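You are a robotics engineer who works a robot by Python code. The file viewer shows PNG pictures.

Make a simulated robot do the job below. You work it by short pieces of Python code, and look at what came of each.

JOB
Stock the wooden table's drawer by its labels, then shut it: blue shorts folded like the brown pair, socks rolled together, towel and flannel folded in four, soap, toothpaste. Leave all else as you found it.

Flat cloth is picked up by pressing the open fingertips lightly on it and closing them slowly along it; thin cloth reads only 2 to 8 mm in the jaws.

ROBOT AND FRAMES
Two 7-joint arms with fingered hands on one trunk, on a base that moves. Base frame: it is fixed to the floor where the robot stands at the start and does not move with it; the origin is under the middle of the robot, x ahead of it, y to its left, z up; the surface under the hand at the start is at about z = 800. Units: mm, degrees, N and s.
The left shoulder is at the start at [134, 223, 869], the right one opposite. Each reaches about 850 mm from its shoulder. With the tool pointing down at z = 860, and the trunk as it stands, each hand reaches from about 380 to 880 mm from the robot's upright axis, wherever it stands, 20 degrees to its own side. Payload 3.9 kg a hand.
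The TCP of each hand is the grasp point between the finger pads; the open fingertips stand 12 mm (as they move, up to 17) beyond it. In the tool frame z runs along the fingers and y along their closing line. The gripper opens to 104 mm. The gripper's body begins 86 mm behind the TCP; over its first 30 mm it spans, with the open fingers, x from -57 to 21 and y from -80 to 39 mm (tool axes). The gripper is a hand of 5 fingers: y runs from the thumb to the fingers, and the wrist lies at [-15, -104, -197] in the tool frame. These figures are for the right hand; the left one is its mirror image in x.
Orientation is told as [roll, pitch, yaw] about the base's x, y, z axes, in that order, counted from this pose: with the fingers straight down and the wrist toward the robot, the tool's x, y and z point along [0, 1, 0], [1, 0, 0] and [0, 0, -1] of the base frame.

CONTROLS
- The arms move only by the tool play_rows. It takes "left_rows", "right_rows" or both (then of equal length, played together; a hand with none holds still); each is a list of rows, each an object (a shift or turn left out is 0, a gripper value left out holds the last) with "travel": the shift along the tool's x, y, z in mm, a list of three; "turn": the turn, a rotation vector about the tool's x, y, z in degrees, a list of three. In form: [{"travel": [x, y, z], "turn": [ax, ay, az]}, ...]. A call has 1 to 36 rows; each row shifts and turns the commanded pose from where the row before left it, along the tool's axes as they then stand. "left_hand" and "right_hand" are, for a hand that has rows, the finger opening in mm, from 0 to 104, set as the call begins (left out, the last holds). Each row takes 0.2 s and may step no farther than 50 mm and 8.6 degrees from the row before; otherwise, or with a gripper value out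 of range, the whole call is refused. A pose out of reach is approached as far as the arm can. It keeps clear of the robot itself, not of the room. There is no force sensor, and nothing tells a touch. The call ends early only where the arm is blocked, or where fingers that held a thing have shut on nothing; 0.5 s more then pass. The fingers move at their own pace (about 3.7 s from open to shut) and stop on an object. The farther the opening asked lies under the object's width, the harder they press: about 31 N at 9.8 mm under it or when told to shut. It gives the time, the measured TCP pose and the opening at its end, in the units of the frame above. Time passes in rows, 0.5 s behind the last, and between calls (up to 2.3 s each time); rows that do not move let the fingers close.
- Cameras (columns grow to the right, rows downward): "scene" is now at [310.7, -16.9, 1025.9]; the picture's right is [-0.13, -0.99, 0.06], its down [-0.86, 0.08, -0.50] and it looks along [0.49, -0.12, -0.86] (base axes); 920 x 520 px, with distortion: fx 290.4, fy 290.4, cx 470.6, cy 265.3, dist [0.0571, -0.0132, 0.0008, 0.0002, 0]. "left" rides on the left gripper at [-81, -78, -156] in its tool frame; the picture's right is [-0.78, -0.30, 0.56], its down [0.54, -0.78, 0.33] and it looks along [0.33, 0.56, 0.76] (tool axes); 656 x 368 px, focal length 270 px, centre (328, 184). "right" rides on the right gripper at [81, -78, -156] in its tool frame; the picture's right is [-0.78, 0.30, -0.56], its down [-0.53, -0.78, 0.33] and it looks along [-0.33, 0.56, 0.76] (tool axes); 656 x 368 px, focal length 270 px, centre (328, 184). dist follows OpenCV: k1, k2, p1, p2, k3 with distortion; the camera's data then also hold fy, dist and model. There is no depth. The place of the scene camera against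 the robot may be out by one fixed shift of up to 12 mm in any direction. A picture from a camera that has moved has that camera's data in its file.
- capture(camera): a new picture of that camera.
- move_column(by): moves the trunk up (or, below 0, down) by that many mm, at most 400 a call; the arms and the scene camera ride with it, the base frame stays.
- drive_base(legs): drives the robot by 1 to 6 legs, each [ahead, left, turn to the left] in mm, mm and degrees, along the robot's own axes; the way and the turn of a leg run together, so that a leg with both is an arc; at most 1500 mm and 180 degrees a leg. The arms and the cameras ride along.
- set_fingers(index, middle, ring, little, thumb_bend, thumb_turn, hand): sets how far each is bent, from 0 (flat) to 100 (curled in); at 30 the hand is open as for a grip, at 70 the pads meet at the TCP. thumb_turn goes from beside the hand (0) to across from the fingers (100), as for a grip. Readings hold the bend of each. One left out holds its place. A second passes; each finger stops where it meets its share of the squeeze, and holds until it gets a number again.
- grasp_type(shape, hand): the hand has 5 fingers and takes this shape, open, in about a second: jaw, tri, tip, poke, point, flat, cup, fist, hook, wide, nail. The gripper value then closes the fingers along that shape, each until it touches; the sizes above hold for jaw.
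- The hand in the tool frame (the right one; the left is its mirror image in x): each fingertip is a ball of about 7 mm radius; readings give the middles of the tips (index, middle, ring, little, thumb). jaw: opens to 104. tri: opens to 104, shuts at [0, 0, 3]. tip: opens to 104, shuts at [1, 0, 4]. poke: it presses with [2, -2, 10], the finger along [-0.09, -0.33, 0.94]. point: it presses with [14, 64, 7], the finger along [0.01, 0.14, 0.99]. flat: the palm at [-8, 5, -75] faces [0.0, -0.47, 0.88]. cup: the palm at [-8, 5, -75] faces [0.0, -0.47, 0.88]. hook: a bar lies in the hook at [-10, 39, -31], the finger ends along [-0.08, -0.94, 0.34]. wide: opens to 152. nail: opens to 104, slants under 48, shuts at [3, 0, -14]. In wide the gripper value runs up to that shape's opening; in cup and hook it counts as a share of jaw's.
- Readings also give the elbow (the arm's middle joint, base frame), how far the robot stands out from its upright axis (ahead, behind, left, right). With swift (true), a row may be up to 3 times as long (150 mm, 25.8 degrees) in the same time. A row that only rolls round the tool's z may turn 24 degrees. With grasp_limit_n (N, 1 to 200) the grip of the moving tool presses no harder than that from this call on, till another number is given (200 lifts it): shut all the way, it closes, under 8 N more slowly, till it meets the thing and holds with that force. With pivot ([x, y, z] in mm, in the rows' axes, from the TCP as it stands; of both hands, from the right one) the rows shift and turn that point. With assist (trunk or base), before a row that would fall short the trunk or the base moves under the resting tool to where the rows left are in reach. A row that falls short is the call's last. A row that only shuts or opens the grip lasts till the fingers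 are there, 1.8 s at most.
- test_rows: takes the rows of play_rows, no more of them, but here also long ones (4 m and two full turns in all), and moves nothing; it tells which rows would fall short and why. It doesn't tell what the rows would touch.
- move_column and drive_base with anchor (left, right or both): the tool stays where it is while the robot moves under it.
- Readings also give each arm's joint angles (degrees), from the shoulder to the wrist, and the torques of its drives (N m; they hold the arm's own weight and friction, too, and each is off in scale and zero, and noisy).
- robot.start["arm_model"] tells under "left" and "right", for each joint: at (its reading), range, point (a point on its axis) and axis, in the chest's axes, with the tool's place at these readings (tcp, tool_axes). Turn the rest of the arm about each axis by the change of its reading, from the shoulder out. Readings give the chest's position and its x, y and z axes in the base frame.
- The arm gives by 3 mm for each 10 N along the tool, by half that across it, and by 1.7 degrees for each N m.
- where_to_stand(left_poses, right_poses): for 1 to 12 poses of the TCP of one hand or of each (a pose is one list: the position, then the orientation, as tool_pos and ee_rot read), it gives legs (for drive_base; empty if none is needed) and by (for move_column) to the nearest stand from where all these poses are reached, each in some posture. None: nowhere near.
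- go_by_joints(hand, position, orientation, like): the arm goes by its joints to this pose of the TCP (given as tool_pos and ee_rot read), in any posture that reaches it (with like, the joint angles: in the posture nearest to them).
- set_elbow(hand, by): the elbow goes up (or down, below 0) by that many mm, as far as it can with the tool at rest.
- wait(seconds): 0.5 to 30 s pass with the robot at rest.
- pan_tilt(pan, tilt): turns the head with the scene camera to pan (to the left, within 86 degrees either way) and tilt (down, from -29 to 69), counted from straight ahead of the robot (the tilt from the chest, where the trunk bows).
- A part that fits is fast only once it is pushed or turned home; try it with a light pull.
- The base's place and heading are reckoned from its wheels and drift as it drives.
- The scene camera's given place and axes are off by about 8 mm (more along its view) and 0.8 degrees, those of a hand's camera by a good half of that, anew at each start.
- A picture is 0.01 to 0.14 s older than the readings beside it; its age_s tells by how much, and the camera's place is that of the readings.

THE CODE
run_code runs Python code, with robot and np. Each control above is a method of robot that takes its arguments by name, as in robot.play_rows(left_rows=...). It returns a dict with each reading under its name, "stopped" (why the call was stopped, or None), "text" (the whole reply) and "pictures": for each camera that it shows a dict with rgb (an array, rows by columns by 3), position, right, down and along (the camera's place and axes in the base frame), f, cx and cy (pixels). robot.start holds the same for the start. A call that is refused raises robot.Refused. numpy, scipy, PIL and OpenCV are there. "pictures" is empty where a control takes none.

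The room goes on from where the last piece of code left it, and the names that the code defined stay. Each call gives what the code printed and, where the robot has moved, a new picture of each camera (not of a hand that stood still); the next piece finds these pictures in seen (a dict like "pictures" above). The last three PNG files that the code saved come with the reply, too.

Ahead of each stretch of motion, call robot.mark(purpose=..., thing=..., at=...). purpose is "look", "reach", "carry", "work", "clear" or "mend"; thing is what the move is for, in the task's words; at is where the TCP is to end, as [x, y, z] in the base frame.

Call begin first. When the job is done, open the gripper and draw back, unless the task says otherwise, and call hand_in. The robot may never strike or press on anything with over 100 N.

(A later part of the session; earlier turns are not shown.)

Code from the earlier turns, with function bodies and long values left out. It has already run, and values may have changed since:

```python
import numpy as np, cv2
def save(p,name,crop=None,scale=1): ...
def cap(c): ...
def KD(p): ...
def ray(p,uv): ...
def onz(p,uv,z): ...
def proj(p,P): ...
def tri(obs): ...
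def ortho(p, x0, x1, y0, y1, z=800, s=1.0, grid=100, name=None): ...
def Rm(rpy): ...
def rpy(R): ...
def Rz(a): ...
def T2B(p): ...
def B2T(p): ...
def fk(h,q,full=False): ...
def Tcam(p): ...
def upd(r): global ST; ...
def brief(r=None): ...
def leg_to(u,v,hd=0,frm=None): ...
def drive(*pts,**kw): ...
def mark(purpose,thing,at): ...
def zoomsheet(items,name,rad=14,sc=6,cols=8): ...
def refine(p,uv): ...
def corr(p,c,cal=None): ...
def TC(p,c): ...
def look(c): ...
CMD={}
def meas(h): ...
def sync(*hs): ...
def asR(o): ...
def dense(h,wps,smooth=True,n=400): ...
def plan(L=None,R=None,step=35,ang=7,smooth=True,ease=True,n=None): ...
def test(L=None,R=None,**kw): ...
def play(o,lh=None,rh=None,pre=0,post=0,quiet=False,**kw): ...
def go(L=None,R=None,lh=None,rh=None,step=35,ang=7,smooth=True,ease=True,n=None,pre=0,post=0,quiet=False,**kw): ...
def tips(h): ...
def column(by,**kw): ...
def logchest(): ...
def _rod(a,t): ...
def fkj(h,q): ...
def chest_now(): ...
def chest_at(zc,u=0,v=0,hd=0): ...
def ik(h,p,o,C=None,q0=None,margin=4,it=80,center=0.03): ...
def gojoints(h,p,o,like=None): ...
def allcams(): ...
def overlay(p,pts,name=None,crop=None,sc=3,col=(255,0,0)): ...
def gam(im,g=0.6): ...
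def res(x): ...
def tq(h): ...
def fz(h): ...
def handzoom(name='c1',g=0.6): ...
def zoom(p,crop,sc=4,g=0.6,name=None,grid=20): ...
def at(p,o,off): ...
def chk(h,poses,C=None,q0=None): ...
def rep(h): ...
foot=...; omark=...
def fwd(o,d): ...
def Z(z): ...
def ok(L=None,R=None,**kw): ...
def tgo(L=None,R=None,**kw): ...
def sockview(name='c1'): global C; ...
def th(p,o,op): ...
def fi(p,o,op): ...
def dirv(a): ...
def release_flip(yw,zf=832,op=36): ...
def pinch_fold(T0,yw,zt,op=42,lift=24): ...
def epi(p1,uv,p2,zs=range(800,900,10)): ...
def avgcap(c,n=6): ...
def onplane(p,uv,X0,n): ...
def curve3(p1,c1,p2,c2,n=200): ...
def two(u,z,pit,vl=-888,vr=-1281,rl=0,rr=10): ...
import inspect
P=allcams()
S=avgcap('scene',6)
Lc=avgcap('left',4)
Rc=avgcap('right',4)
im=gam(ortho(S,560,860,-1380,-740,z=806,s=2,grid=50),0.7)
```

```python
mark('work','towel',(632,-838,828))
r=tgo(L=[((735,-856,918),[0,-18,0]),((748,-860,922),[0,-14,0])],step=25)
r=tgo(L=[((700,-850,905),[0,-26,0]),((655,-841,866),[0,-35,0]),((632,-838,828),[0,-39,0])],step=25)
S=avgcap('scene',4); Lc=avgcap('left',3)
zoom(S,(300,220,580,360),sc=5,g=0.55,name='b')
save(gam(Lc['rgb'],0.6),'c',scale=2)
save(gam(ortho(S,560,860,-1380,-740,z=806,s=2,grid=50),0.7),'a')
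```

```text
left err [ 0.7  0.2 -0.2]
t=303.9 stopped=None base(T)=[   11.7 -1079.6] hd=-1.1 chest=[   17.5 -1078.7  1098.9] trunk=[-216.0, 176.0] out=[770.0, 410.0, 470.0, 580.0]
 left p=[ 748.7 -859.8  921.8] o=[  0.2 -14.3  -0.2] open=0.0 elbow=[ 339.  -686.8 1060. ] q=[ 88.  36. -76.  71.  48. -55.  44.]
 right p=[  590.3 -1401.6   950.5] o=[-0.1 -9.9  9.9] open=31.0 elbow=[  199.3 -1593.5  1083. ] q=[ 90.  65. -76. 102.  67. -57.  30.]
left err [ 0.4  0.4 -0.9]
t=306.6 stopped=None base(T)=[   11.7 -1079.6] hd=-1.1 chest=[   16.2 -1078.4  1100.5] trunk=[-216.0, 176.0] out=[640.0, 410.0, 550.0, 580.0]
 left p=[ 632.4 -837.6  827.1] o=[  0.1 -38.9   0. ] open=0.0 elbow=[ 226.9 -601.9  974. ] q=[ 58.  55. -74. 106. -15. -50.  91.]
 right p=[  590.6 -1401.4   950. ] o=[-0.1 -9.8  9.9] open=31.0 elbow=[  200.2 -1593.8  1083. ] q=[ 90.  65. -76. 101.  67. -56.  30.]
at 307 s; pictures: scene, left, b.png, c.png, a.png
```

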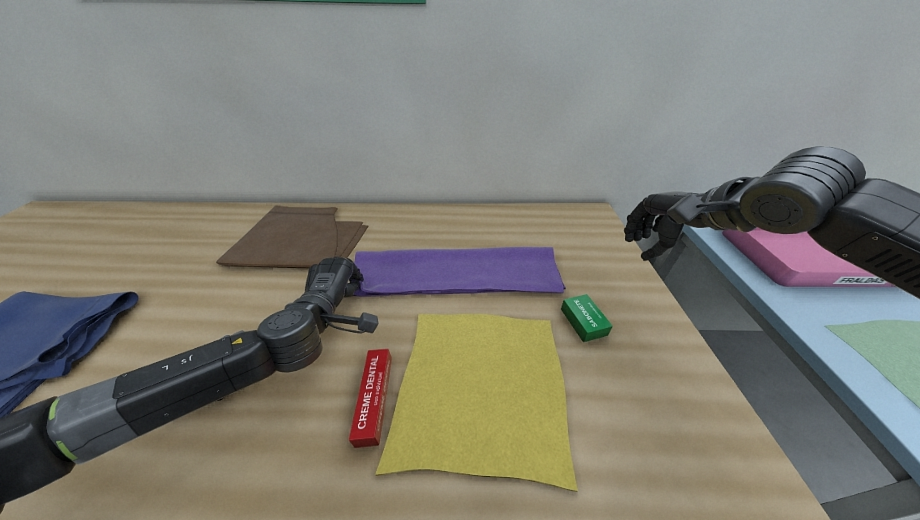

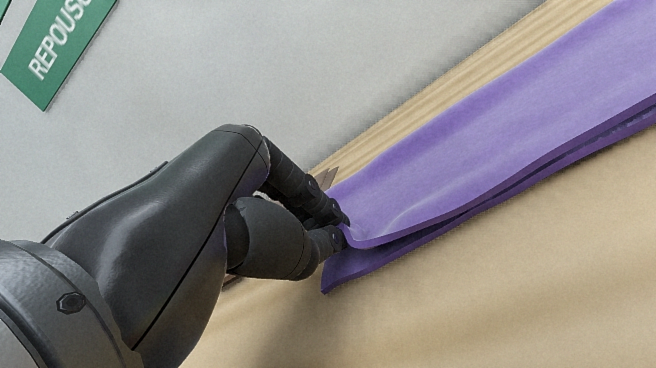

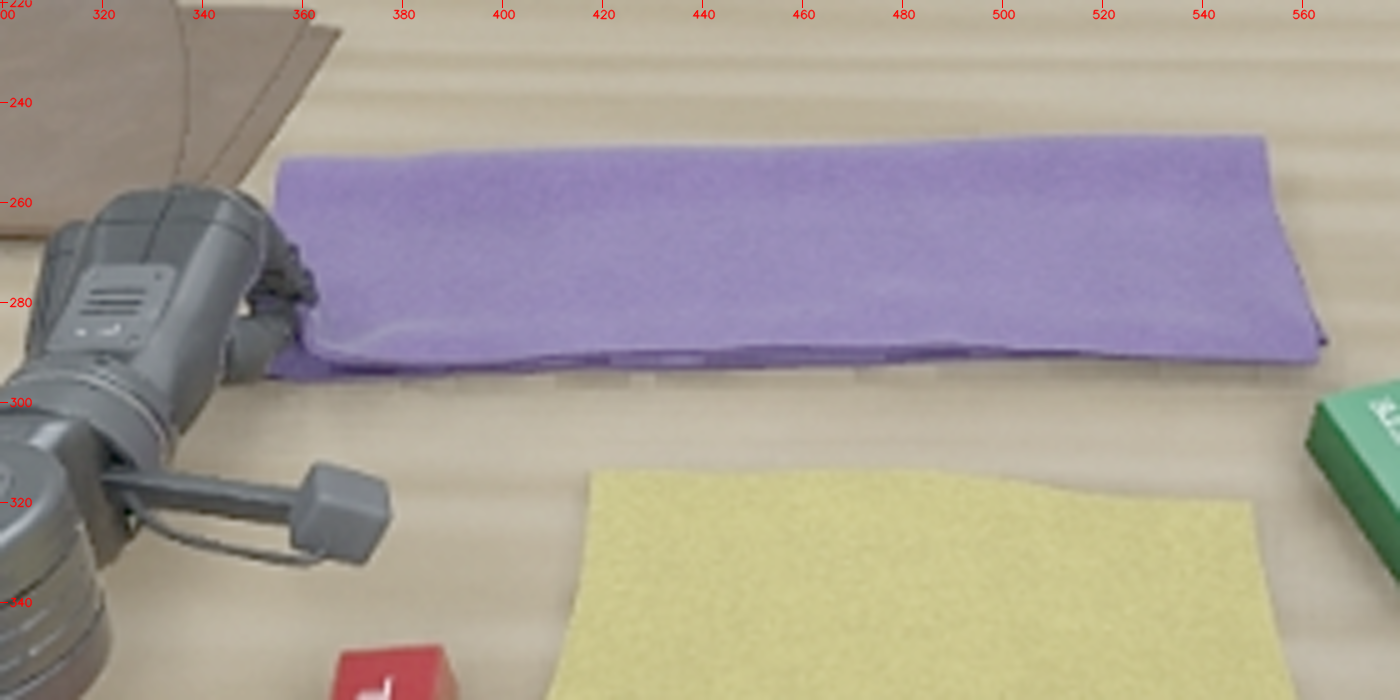

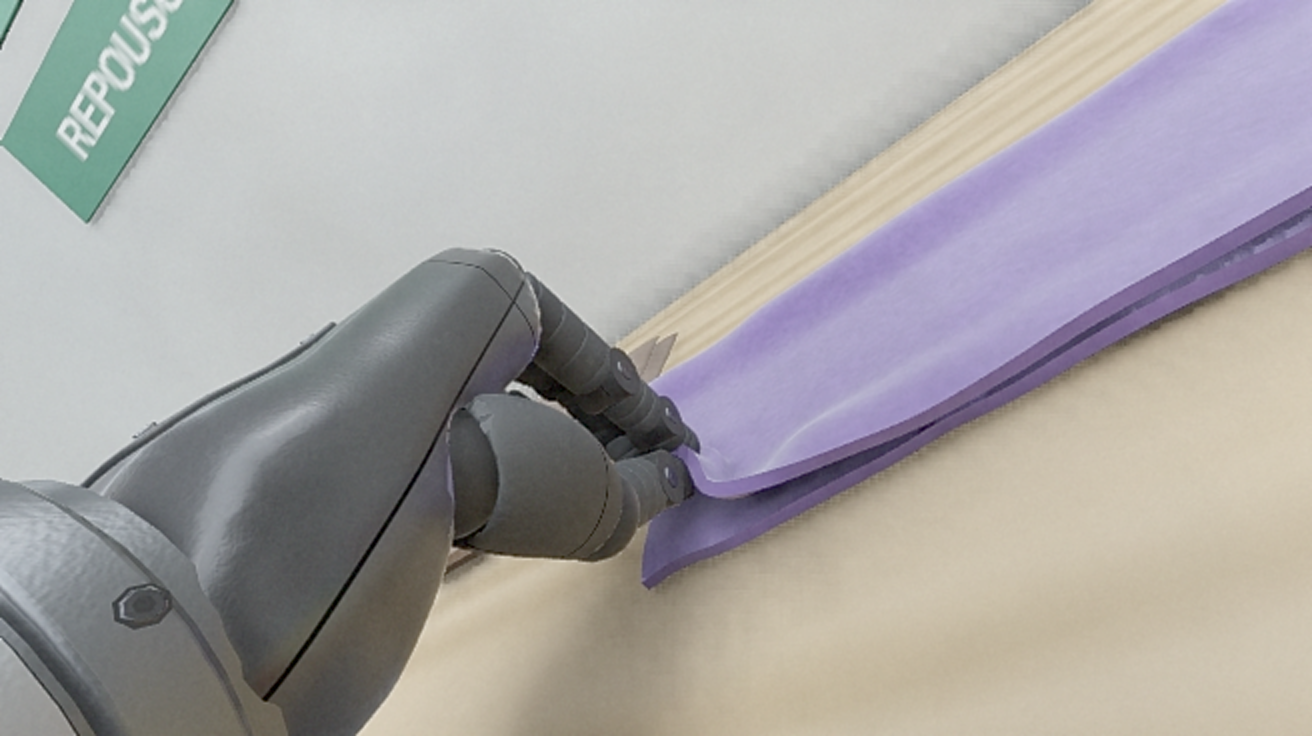

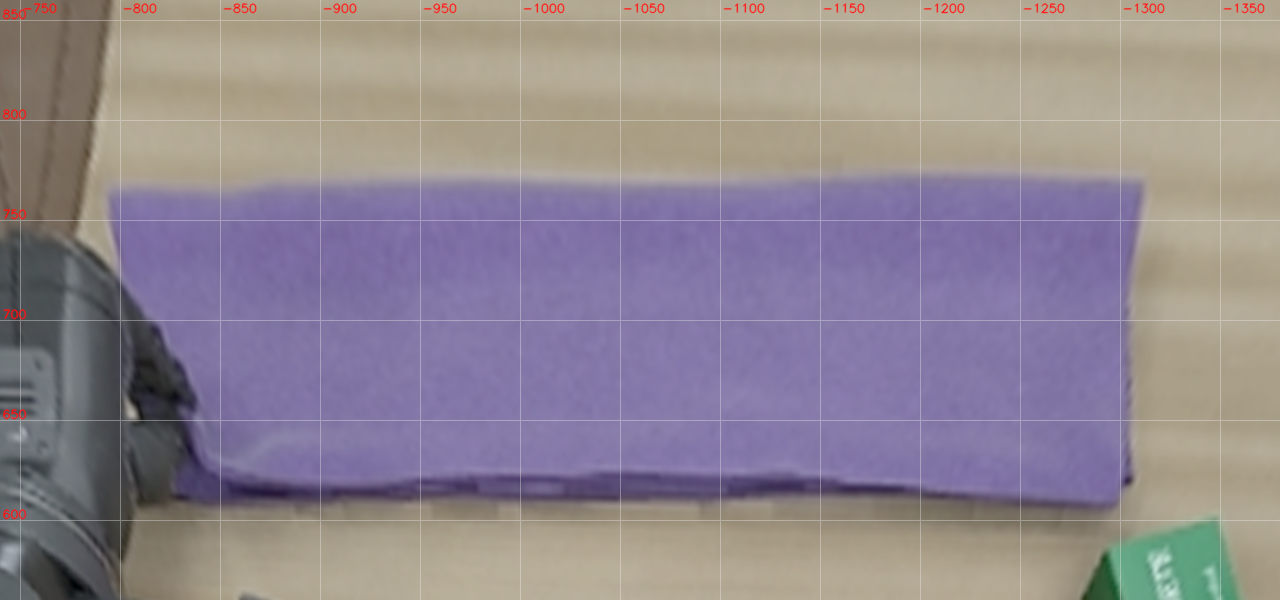

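```python
for zc in (1100,1050,1000,967,930): print(zc,chest_at(zc)[0] if isinstance(chest_at(zc),tuple) else chest_at(zc))
```

```text
1100 [   3.2    0.  1100. ]
1050 [  23.4    0.  1050. ]
1000 [  43.9    0.  1000. ]
967 [ 57.5   0.  967. ]
930 [ 78.1   0.  930. ]
at 307 s; pictures: none, as the robot has not moved
```

```python
for (zc,bu,bv,hd,yw) in [(1100,15,-975,0,70),(1030,15,-975,0,72),(1000,15,-975,0,75),(1000,10,-1000,10,80),(1050,5,-1030,15,80),(1100,0,-1040,18,80)]:
    print(zc,bu,bv,hd,yw)
    C=chest_at(zc,bu,bv,hd)
    chk('right',[((680,-815,870),[0,0,yw]),((680,-815,812),[0,0,yw]),((680,-950,1010),[0,-5,yw]),((680,-1080,1030),[0,-15,yw]),((680,-1220,960),[0,-28,yw]),((680,-1288,835),[0,-38,yw]),((670,-1340,860),[0,-38,yw])],C)
```

```text
1100 15 -975 0 70
   r [ 680 -815  870] [0, 0, 70] err 21.9 [ 92. -19. -79.  13. 103. -55. -46.] elb [  358. -1072.  1075.] wr [ 626. -931. 1061.]
   r [ 680 -815  812] [0, 0, 70] err 25.7 [ 86. -19. -78.  12.  99. -50. -49.] elb [  354. -1072.  1044.] wr [ 620. -933. 1004.]
   r [ 680 -950 1010] [0, -5, 70] err 0.0 [ 99.   1. -61.  30.  94. -75. -43.] elb [  382. -1182.  1120.] wr [  653. -1069.  1197.]
   r [  680 -1080  1030] [0, -15, 70] err 0.0 [ 91.  20. -48.  46.  96. -79. -48.] elb [  368. -1294.  1082.] wr [  642. -1228.  1193.]
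   r [  680 -1220   960] [0, -28, 70] err 0.0 [ 79.  29. -29.  37. 101. -85. -72.] elb [  338. -1347.  1025.] wr [  631. -1399.  1085.]
   r [  680 -1288   835] [0, -38, 70] err 17.4 [  76.   27.  -11.    7.   94.  -88. -103.] elb [  338. -1340.  1012.] wr [  599. -1472.   934.]
   r [  670 -1340   860] [0, -38, 70] err 23.7 [  78.   31.   -5.    7.   87.  -92. -102.] elb [  329. -1364.  1026.] wr [  581. -1519.   961.]
1030 15 -975 0 72
   r [ 680 -815  870] [0, 0, 72] err 8.5 [104. -19. -70.  15.  96. -66. -43.] elb [  386. -1072.  1037.] wr [ 650. -925. 1064.]
   r [ 680 -815  812] [0, 0, 72] err 7.7 [ 98. -19. -71.  15.  94. -61. -45.] elb [  386. -1072.  1007.] wr [ 651. -924. 1007.]
   r [ 680 -950 1010] [0, -5, 72] err 0.0 [110.   2. -58.  35.  94. -82. -38.] elb [  406. -1193.  1079.] wr [  657. -1070.  1197.]
   r [  680 -1080  1030] [0, -15, 72] err 0.0 [104.  21. -48.  49.  99. -85. -43.] elb [  394. -1301.  1044.] wr [  647. -1229.  1193.]
   r [  680 -1220   960] [0, -28, 72] err 0.0 [ 88.  34. -32.  47. 105. -88. -62.] elb [  358. -1370.   972.] wr [  637. -1400.  1085.]
   r [  680 -1288   835] [0, -38, 72] err 0.0 [ 82.  31. -16.  20. 101. -95. -91.] elb [  357. -1359.   941.] wr [  631. -1486.   926.]
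   r [  670 -1340   860] [0, -38, 72] err 6.2 [  91.   33.  -12.    7.   92. -101.  -96.] elb [  358. -1372.   986.] wr [  612. -1534.   953.]
1000 15 -975 0 75
   r [ 680 -815  870] [0, 0, 75] err 6.6 [109. -19. -68.  15.  96. -70. -44.] elb [  397. -1073.  1022.] wr [ 658. -924. 1065.]
   r [ 680 -815  812] [0, 0, 75] err 4.1 [104. -19. -68.  15.  94. -66. -46.] elb [  399. -1073.   991.] wr [ 662. -923. 1008.]
   r [ 680 -950 1010] [0, -5, 75] err 0.0 [116.   1. -56.  31.  95. -86. -41.] elb [  414. -1184.  1067.] wr [  663. -1071.  1197.]
   r [  680 -1080  1030] [0, -15, 75] err 0.0 [110.  20. -48.  45. 101. -89. -44.] elb [  406. -1294.  1033.] wr [  655. -1231.  1193.]
   r [  680 -1220   960] [0, -28, 75] err 0.0 [ 95.  34. -33.  46. 107. -92. -61.] elb [  373. -1369.   960.] wr [  647. -1402.  1085.]
   r [  680 -1288   835] [0, -38, 75] err 0.0 [ 85.  33. -19.  26. 104. -98. -86.] elb [  364. -1368.   913.] wr [  642. -1489.   926.]
   r [  670 -1340   860] [0, -38, 75] err 4.6 [  97.   34.  -16.    7.   95. -105.  -94.] elb [  370. -1374.   970.] wr [  625. -1538.   952.]
1000 10 -1000 10 80
   r [ 680 -815  870] [0, 0, 80] err 0.0 [106.  -6. -63.  26.  90. -74. -41.] elb [  436. -1096.  1008.] wr [ 677. -920. 1067.]
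   r [ 680 -815  812] [0, 0, 80] err 0.0 [ 99.  -5. -61.  30.  85. -71. -41.] elb [  439. -1105.   969.] wr [ 677. -920. 1009.]
   r [ 680 -950 1010] [0, -5, 80] err 0.0 [113.  14. -55.  44.  95. -88. -36.] elb [  450. -1212.  1048.] wr [  674. -1072.  1197.]
   r [  680 -1080  1030] [0, -15, 80] err 0.2 [108.  33. -48.  55. 104. -91. -42.] elb [  434. -1317.  1020.] wr [  668. -1232.  1193.]
   r [  680 -1220   960] [0, -28, 80] err 0.0 [ 90.  47. -31.  54. 112. -94. -59.] elb [  393. -1393.   948.] wr [  663. -1405.  1085.]
   r [  680 -1288   835] [0, -38, 80] err 0.0 [ 74.  45. -15.  39. 112. -99. -82.] elb [  375. -1393.   887.] wr [  659. -1491.   926.]
   r [  670 -1340   860] [0, -38, 80] err 0.6 [  83.   48.  -16.   26.  108. -107.  -86.] elb [  382. -1402.   925.] wr [  648. -1543.   951.]
1050 5 -1030 15 80
   r [ 680 -815  870] [0, 0, 80] err 3.1 [101. -11. -60.   8.  89. -69. -52.] elb [  408. -1070.  1055.] wr [ 672. -923. 1066.]
   r [ 680 -815  812] [0, 0, 80] err 3.4 [ 95. -11. -55.   8.  83. -65. -55.] elb [  407. -1070.  1025.] wr [ 671. -923. 1009.]
   r [ 680 -950 1010] [0, -5, 80] err 0.0 [103.  17. -53.  46.  90. -84. -37.] elb [  448. -1225.  1066.] wr [  674. -1072.  1197.]
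   r [  680 -1080  1030] [0, -15, 80] err 0.0 [ 96.  37. -45.  59. 101. -86. -42.] elb [  431. -1336.  1037.] wr [  668. -1232.  1193.]
   r [  680 -1220   960] [0, -28, 80] err 0.0 [ 76.  49. -26.  58. 110. -89. -61.] elb [  383. -1410.   967.] wr [  663. -1405.  1085.]
   r [  680 -1288   835] [0, -38, 80] err 0.0 [ 63.  45.  -9.  37. 109. -97. -87.] elb [  370. -1400.   917.] wr [  659. -1491.   926.]
   r [  670 -1340   860] [0, -38, 80] err 0.0 [  70.   48.   -9.   27.  106. -104.  -90.] elb [  376. -1412.   950.] wr [  649. -1543.   951.]
1100 0 -1040 18 80
   r [ 680 -815  870] [0, 0, 80] err 13.8 [ 92.  -8. -60.   7.  88. -62. -54.] elb [  393. -1078.  1079.] wr [ 656. -930. 1064.]
   r [ 680 -815  812] [0, 0, 80] err 17.3 [ 86.  -9. -54.   7.  82. -57. -57.] elb [  390. -1079.  1050.] wr [ 651. -931. 1007.]
   r [ 680 -950 1010] [0, -5, 80] err 0.0 [ 93.  18. -51.  44.  87. -81. -40.] elb [  435. -1225.  1091.] wr [  674. -1072.  1197.]
   r [  680 -1080  1030] [0, -15, 80] err 0.1 [ 85.  38. -42.  58.  98. -83. -46.] elb [  418. -1338.  1060.] wr [  668. -1232.  1193.]
   r [  680 -1220   960] [0, -28, 80] err 0.0 [ 66.  48. -22.  54. 108. -87. -67.] elb [  372. -1405.   998.] wr [  663. -1405.  1085.]
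   r [  680 -1288   835] [0, -38, 80] err 0.4 [  67.   42.   -8.   14.  100.  -98. -102.] elb [  386. -1376.   992.] wr [  659. -1491.   926.]
   r [  670 -1340   860] [0, -38, 80] err 4.7 [  72.   46.   -4.    7.   93. -103. -104.] elb [  385. -1396.  1021.] wr [  642. -1541.   953.]
at 307 s; pictures: none, as the robot has not moved
```

```python
mark('clear','towel',(500,-740,1000))
r=tgo(L=[((630,-838,833),[0,-39,0])],lh=26,n=4,quiet=True)
r=tgo(L=[((606,-822,846),[0,-38,0]),((560,-780,900),[0,-28,0]),((500,-740,1000),[0,-15,-5])],
      R=[((597,-1385,962),[0,-9,15]),((620,-1310,990),[0,-4,36]),((655,-1160,1000),[0,3,66])],step=45,ang=8)
S=avgcap('scene',4)
zoom(S,(300,220,580,360),sc=5,g=0.55,name='b')
save(gam(ortho(S,560,860,-1380,-740,z=806,s=2,grid=50),0.7),'a')
```

```text
left err [ 0.2  1.1 -0.3]
right err [-0.3  0.   0.3]
t=310.5 stopped=None base(T)=[   11.7 -1079.6] hd=-1.1 chest=[   16.9 -1076.5  1099. ] trunk=[-216.0, 176.0] out=[710.0, 410.0, 620.0, 370.0]
 left p=[ 500.2 -738.9  999.7] o=[ -0.1 -15.   -5.1] open=27.2 elbow=[ 114.2 -532.2 1094. ] q=[ 83.  85. -62. 124.  66. -61.  41.]
 right p=[  654.7 -1160.   1000.3] o=[ 0.1  3.3 66.1] open=31.0 elbow=[  367.1 -1382.3  1124. ] q=[100.  16. -73.  48. 100. -78. -35.]
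at 311 s; pictures: scene, right, left, b.png, a.png
```

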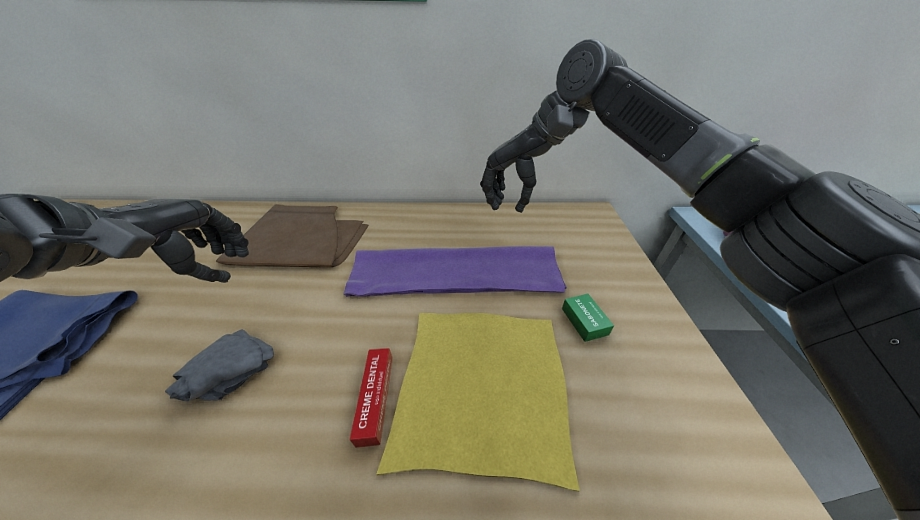

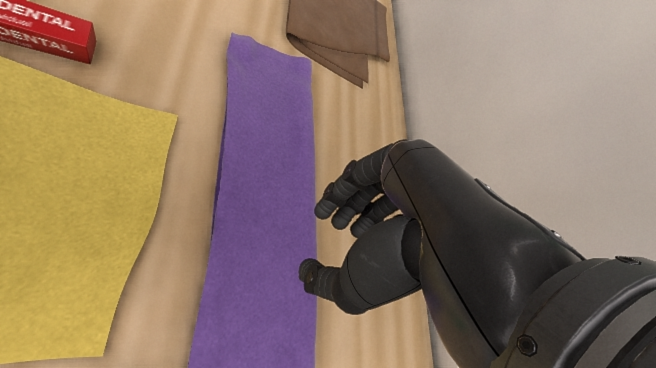

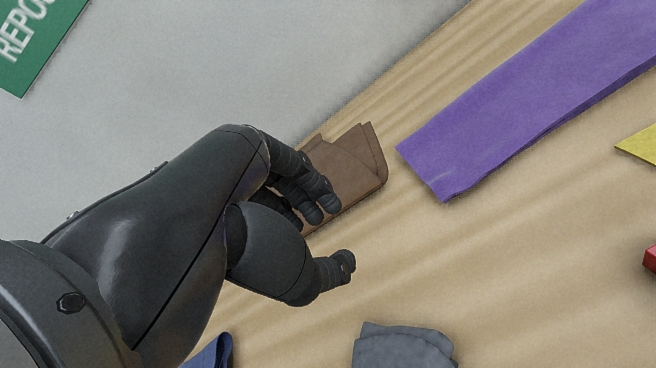

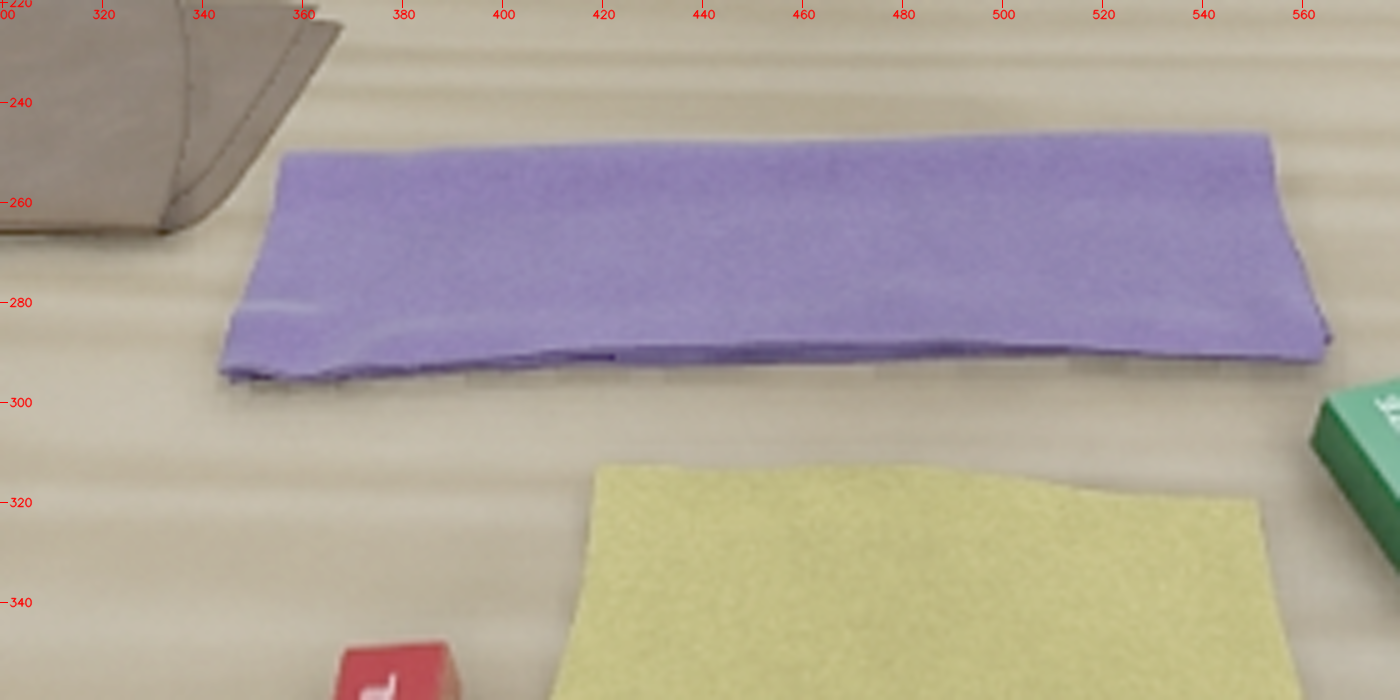

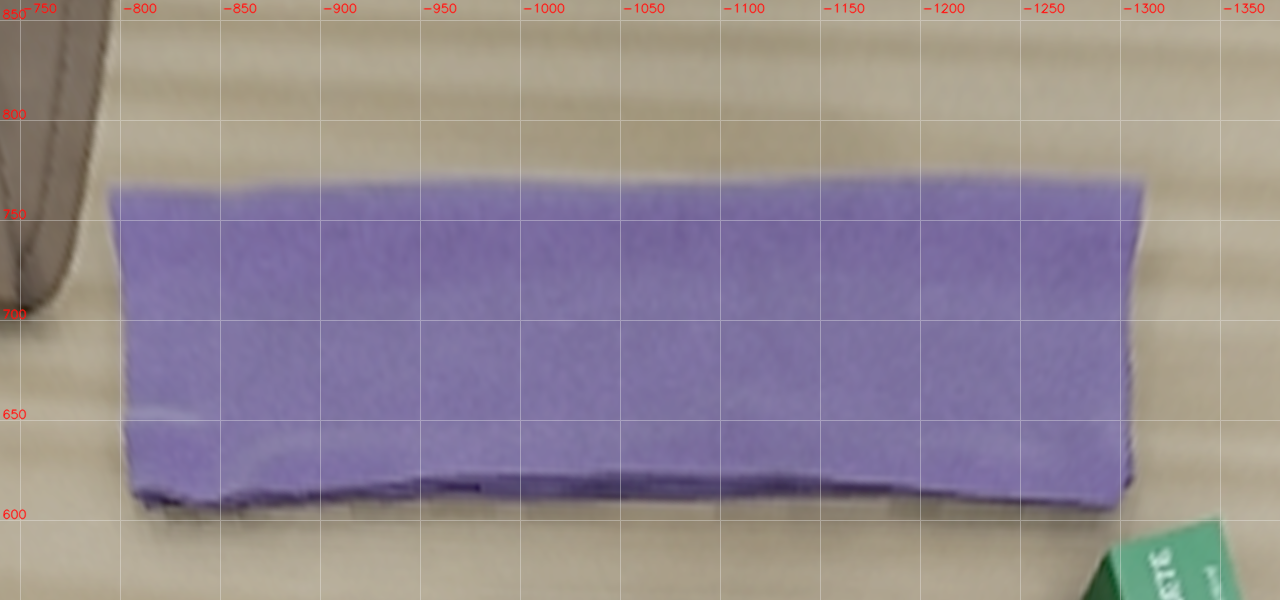

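```python
mark('reach','towel',(682,-816,812))
r=drive((2,-1000,11.5));sync();print(r['stopped'])
r=column(-100);print(r['stopped'])
brief()
o=[0,7,80];op=32
print(fi((680,-797,807),o,op),th((680,-840,813),o,op))
r=tgo(R=[((672,-860,880),[0,6,80]),((680,-820,848),o)],rh=op,step=35)
Rc=avgcap('right',4);S=avgcap('scene',3)
print(tips('right'))
save(np.hstack([omark(Rc,(590,790,-900,-740),foot('right'),z=806,s=4),omark(S,(590,790,-900,-740),foot('right'),z=806,s=4)]),'a')
save(gam(Rc['rgb'],0.6),'c',scale=2)
```

```text
None
None
t=314.3 stopped=None base(T)=[   2.7 -997.4] hd=10.9 chest=[  50.7 -987.9  990.7] trunk=[-115.0, 276.0] out=[710.0, 440.0, 620.0, 370.0]
 left p=[ 404.9 -562.4  900.4] o=[ -0.1 -15.    7.4] open=27.2 elbow=[ -17.1 -441.5 1003. ] q=[ 60.  94. -28. 131.  71. -60.  43.]
 right p=[ 646.5 -941.4  901.6] o=[ 0.   3.3 78.4] open=31.0 elbow=[  456.  -1207.4   937. ] q=[ 95.  14. -40.  66.  73. -96. -26.]
(array([ 676. , -819.5,  813.8]), [0, 7, 80]) (array([ 684.1, -816.6,  813.6]), [0, 7, 80])
right err [ 2.4  0.7 -2.4]
t=315.9 stopped=None base(T)=[   2.8 -997.5] hd=10.9 chest=[  51.3 -987.1  991.2] trunk=[-115.0, 276.0] out=[770.0, 440.0, 620.0, 290.0]
 left p=[ 406.5 -562.6  898.1] o=[ -0.2 -14.8   7.4] open=27.2 elbow=[ -15.8 -440.8 1002. ] q=[ 60.  94. -28. 131.  70. -60.  43.]
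 right p=[ 682.4 -819.3  845.6] o=[ 0.1  6.9 80.1] open=32.3 elbow=[  421.6 -1052.8  1014. ] q=[109. -13. -50.  11.  74. -80. -47.]
[[ 680.6 -796.2  838.9]
 [ 696.5 -798.8  838.7]
 [ 713.6 -800.7  843.3]
 [ 728.3 -799.8  854.7]
 [ 678.3 -842.6  845.5]]
at 316 s; pictures: scene, right, left, a.png, c.png
```

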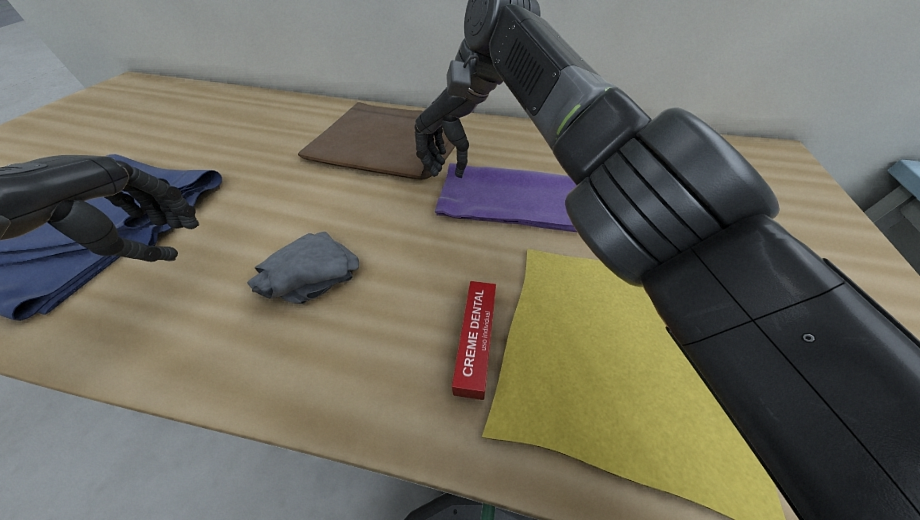

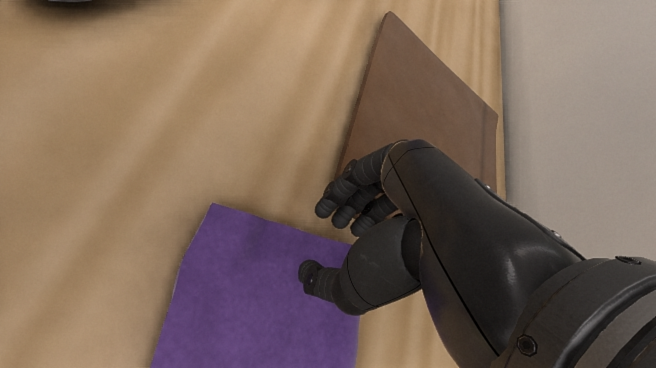

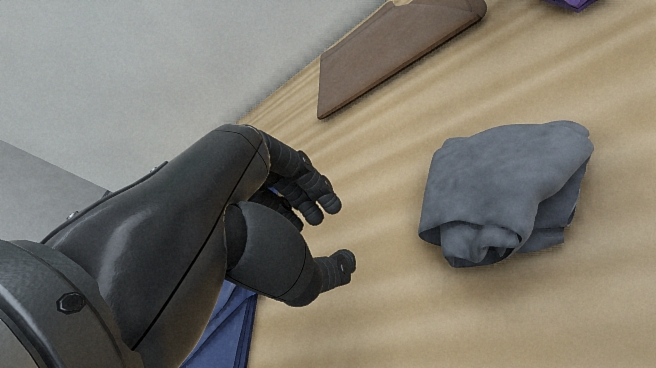

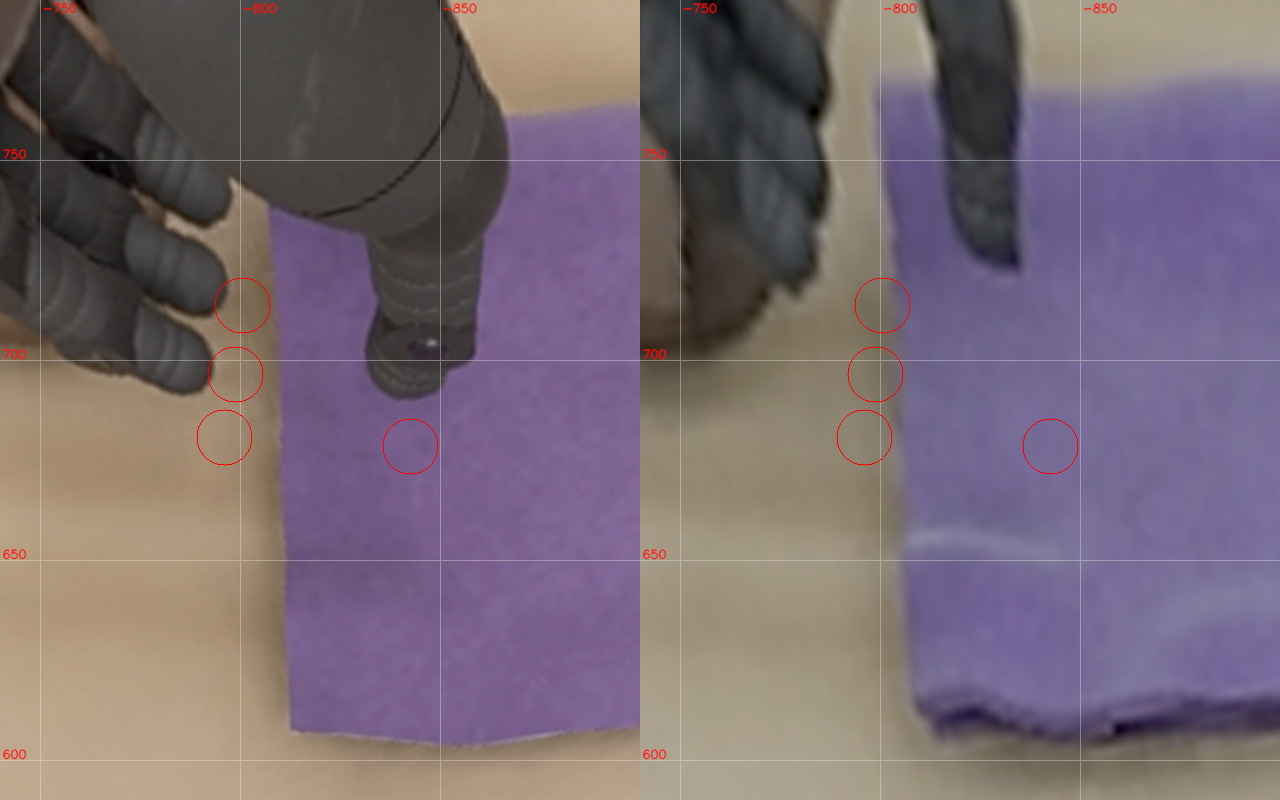

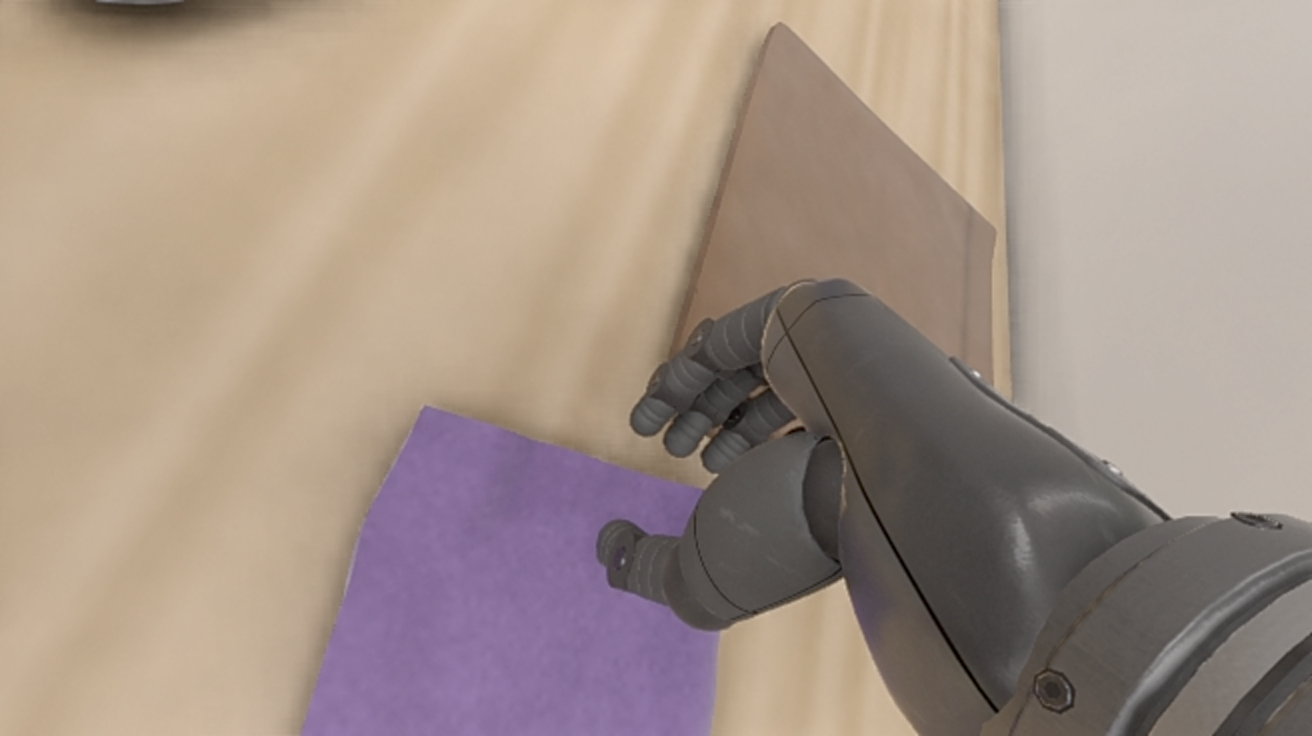

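```python
o=[0,7,80]
r=tgo(R=[((679,-820,814.5),o)],step=14,quiet=True);rep('right');print(tips('right'))
mark('work','towel',(684,-1285,836))
r=tgo(R=[(np.array([679,-820,813.5])-dirv(80)*14,o)],rh=0,n=6,ease=False,post=2,quiet=True);rep('right');print(tips('right'))
A=avgcap('right',2)
r=tgo(R=[((678,-842,850),[0,4,80]),((679,-858,885),[0,1,80])],step=22)
Rc=avgcap('right',3);Lc=avgcap('left',3);S=avgcap('scene',3)
save(gam(np.hstack([A['rgb'][120:368,150:450],Rc['rgb'][120:368,150:450]]),0.55),'c',scale=2.5)
zoom(S,(390,90,600,250),sc=6,g=0.55,name='b')
```

```text
right cmd [ 679.  -820.   814.5] err [2.  1.9 0.2] open 32.6 tq [23.8  0.4  2.9  2.5]
[[ 679.3 -795.   807.9]
 [ 695.2 -797.6  807.8]
 [ 712.3 -799.5  812.5]
 [ 677.  -841.4  814.6]]
[[ 679.3 -795.   807.9]
 [ 695.2 -797.6  807.8]
 [ 712.3 -799.5  812.5]
 [ 726.9 -798.6  824. ]
 [ 677.  -841.4  814.6]]
right cmd [ 676.6 -833.8  813.5] err [1.6 0.5 0.8] open 1.6 tq [22.  -1.2  3.2  1.3]
[[ 673.8 -827.5  811.5]
 [ 685.1 -827.9  808.4]
 [ 706.2 -837.5  814.6]
 [ 676.4 -845.   813.8]]
[[ 673.8 -827.5  811.5]
 [ 685.1 -827.9  808.4]
 [ 706.2 -837.5  814.6]
 [ 720.4 -836.1  826.2]
 [ 676.4 -845.   813.8]]
right err [ 1.5  1.1 -1.9]
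t=320.9 stopped=None base(T)=[   2.9 -997.4] hd=10.9 chest=[  51.8 -987.2  990.5] trunk=[-115.0, 276.0] out=[760.0, 440.0, 620.0, 310.0]
 left p=[ 406.3 -561.8  898.6] o=[ -0.2 -14.8   7.4] open=27.2 elbow=[ -16.1 -441.8 1002. ] q=[ 60.  94. -28. 131.  71. -60.  43.]
 right p=[ 680.5 -856.9  883.1] o=[ 0.1  1.  79.9] open=0.0 elbow=[  454.  -1152.3  1004. ] q=[108.   6. -68.  41.  96. -76. -35.]
at 321 s; pictures: scene, right, c.png, b.png
```

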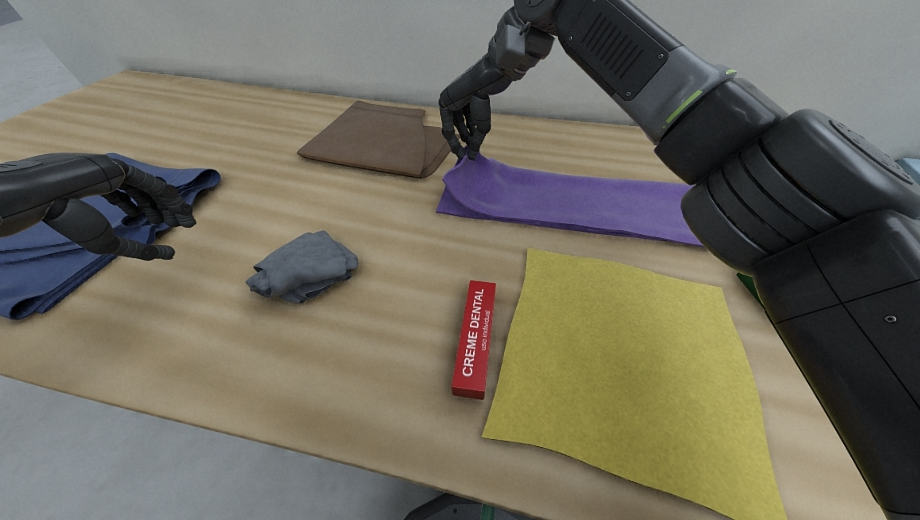

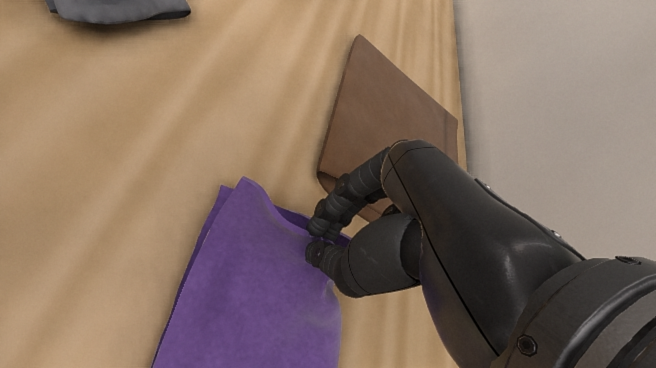

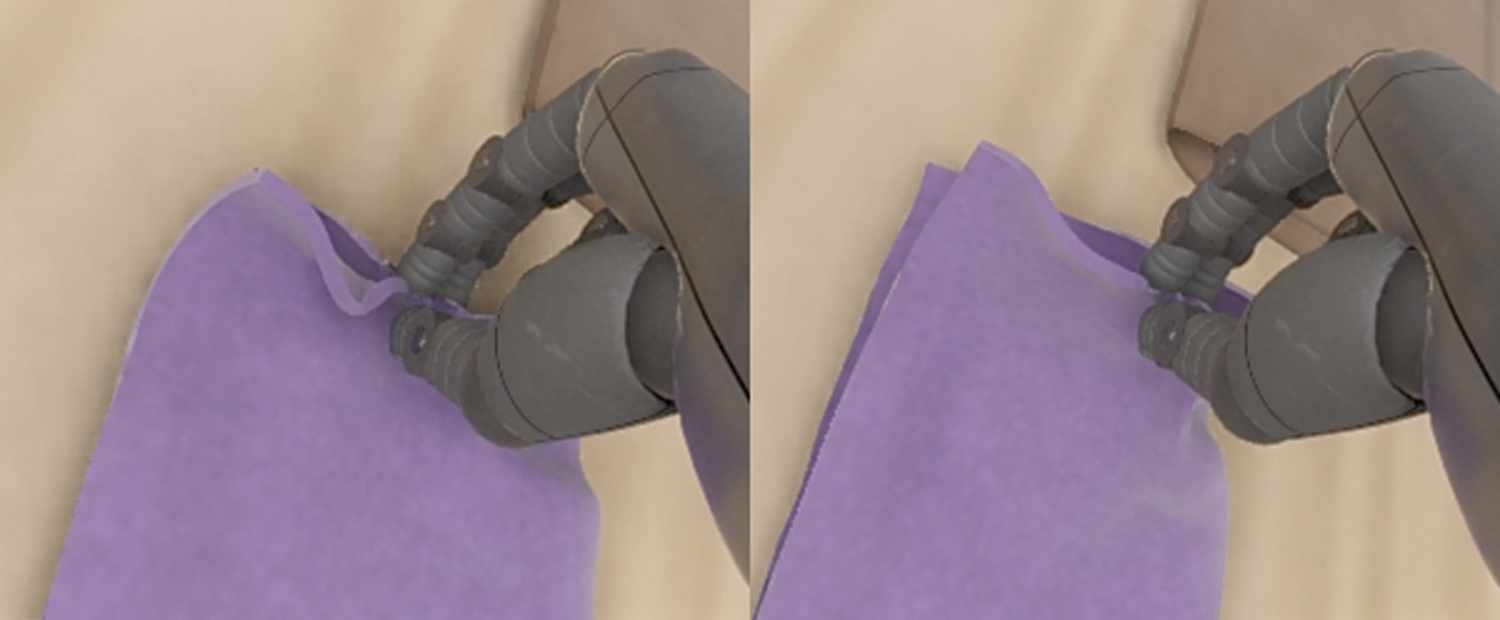

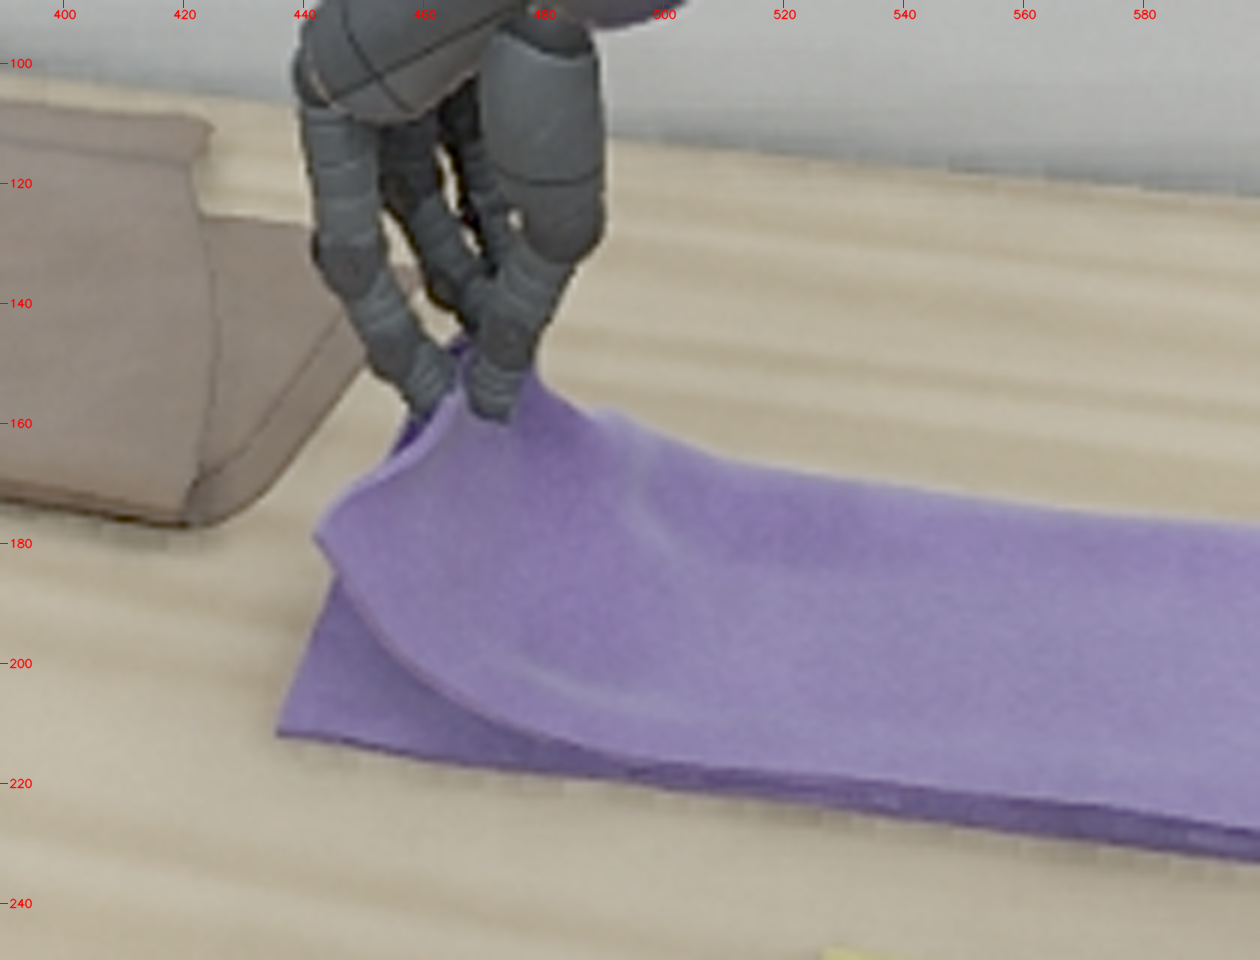

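```python
mark('mend','towel',(679,-839,814))
r=tgo(R=[((678,-842,848),[0,3,80]),((677,-835,823),[0,4,80])],step=25,quiet=True)
o=[0,5,80]
r=tgo(R=[((677,-835,826),o),((677,-839,830),o)],rh=60,n=9,ease=False)
Rc=avgcap('right',4);S=avgcap('scene',3)
print(tips('right'))
save(np.hstack([omark(Rc,(590,790,-910,-750),foot('right'),z=806,s=4),omark(S,(590,790,-910,-750),foot('right'),z=806,s=4)]),'a')
zoom(S,(390,110,600,250),sc=6,g=0.55,name='b')
save(gam(Rc['rgb'],0.6),'c',scale=2)
```

```text
right err [ 1.  -0.  -1.8]
t=324.9 stopped=None base(T)=[   2.8 -997.5] hd=10.9 chest=[  51.8 -987.2  990.3] trunk=[-115.0, 276.0] out=[760.0, 440.0, 620.0, 290.0]
 left p=[ 406.3 -562.1  898.6] o=[ -0.2 -14.9   7.4] open=27.2 elbow=[ -16.1 -441.8 1002. ] q=[ 60.  94. -28. 131.  71. -60.  43.]
 right p=[ 678.  -839.   828.2] o=[-0.1  5.  79.8] open=60.2 elbow=[  450.9 -1126.9   987. ] q=[106.   2. -73.  37.  94. -74. -36.]
[[ 679.  -802.6  820.3]
 [ 695.3 -805.4  820.6]
 [ 711.7 -806.5  823.4]
 [ 727.2 -806.   836.8]
 [ 672.2 -878.   828.4]]
at 325 s; pictures: scene, right, a.png, b.png, c.png
```

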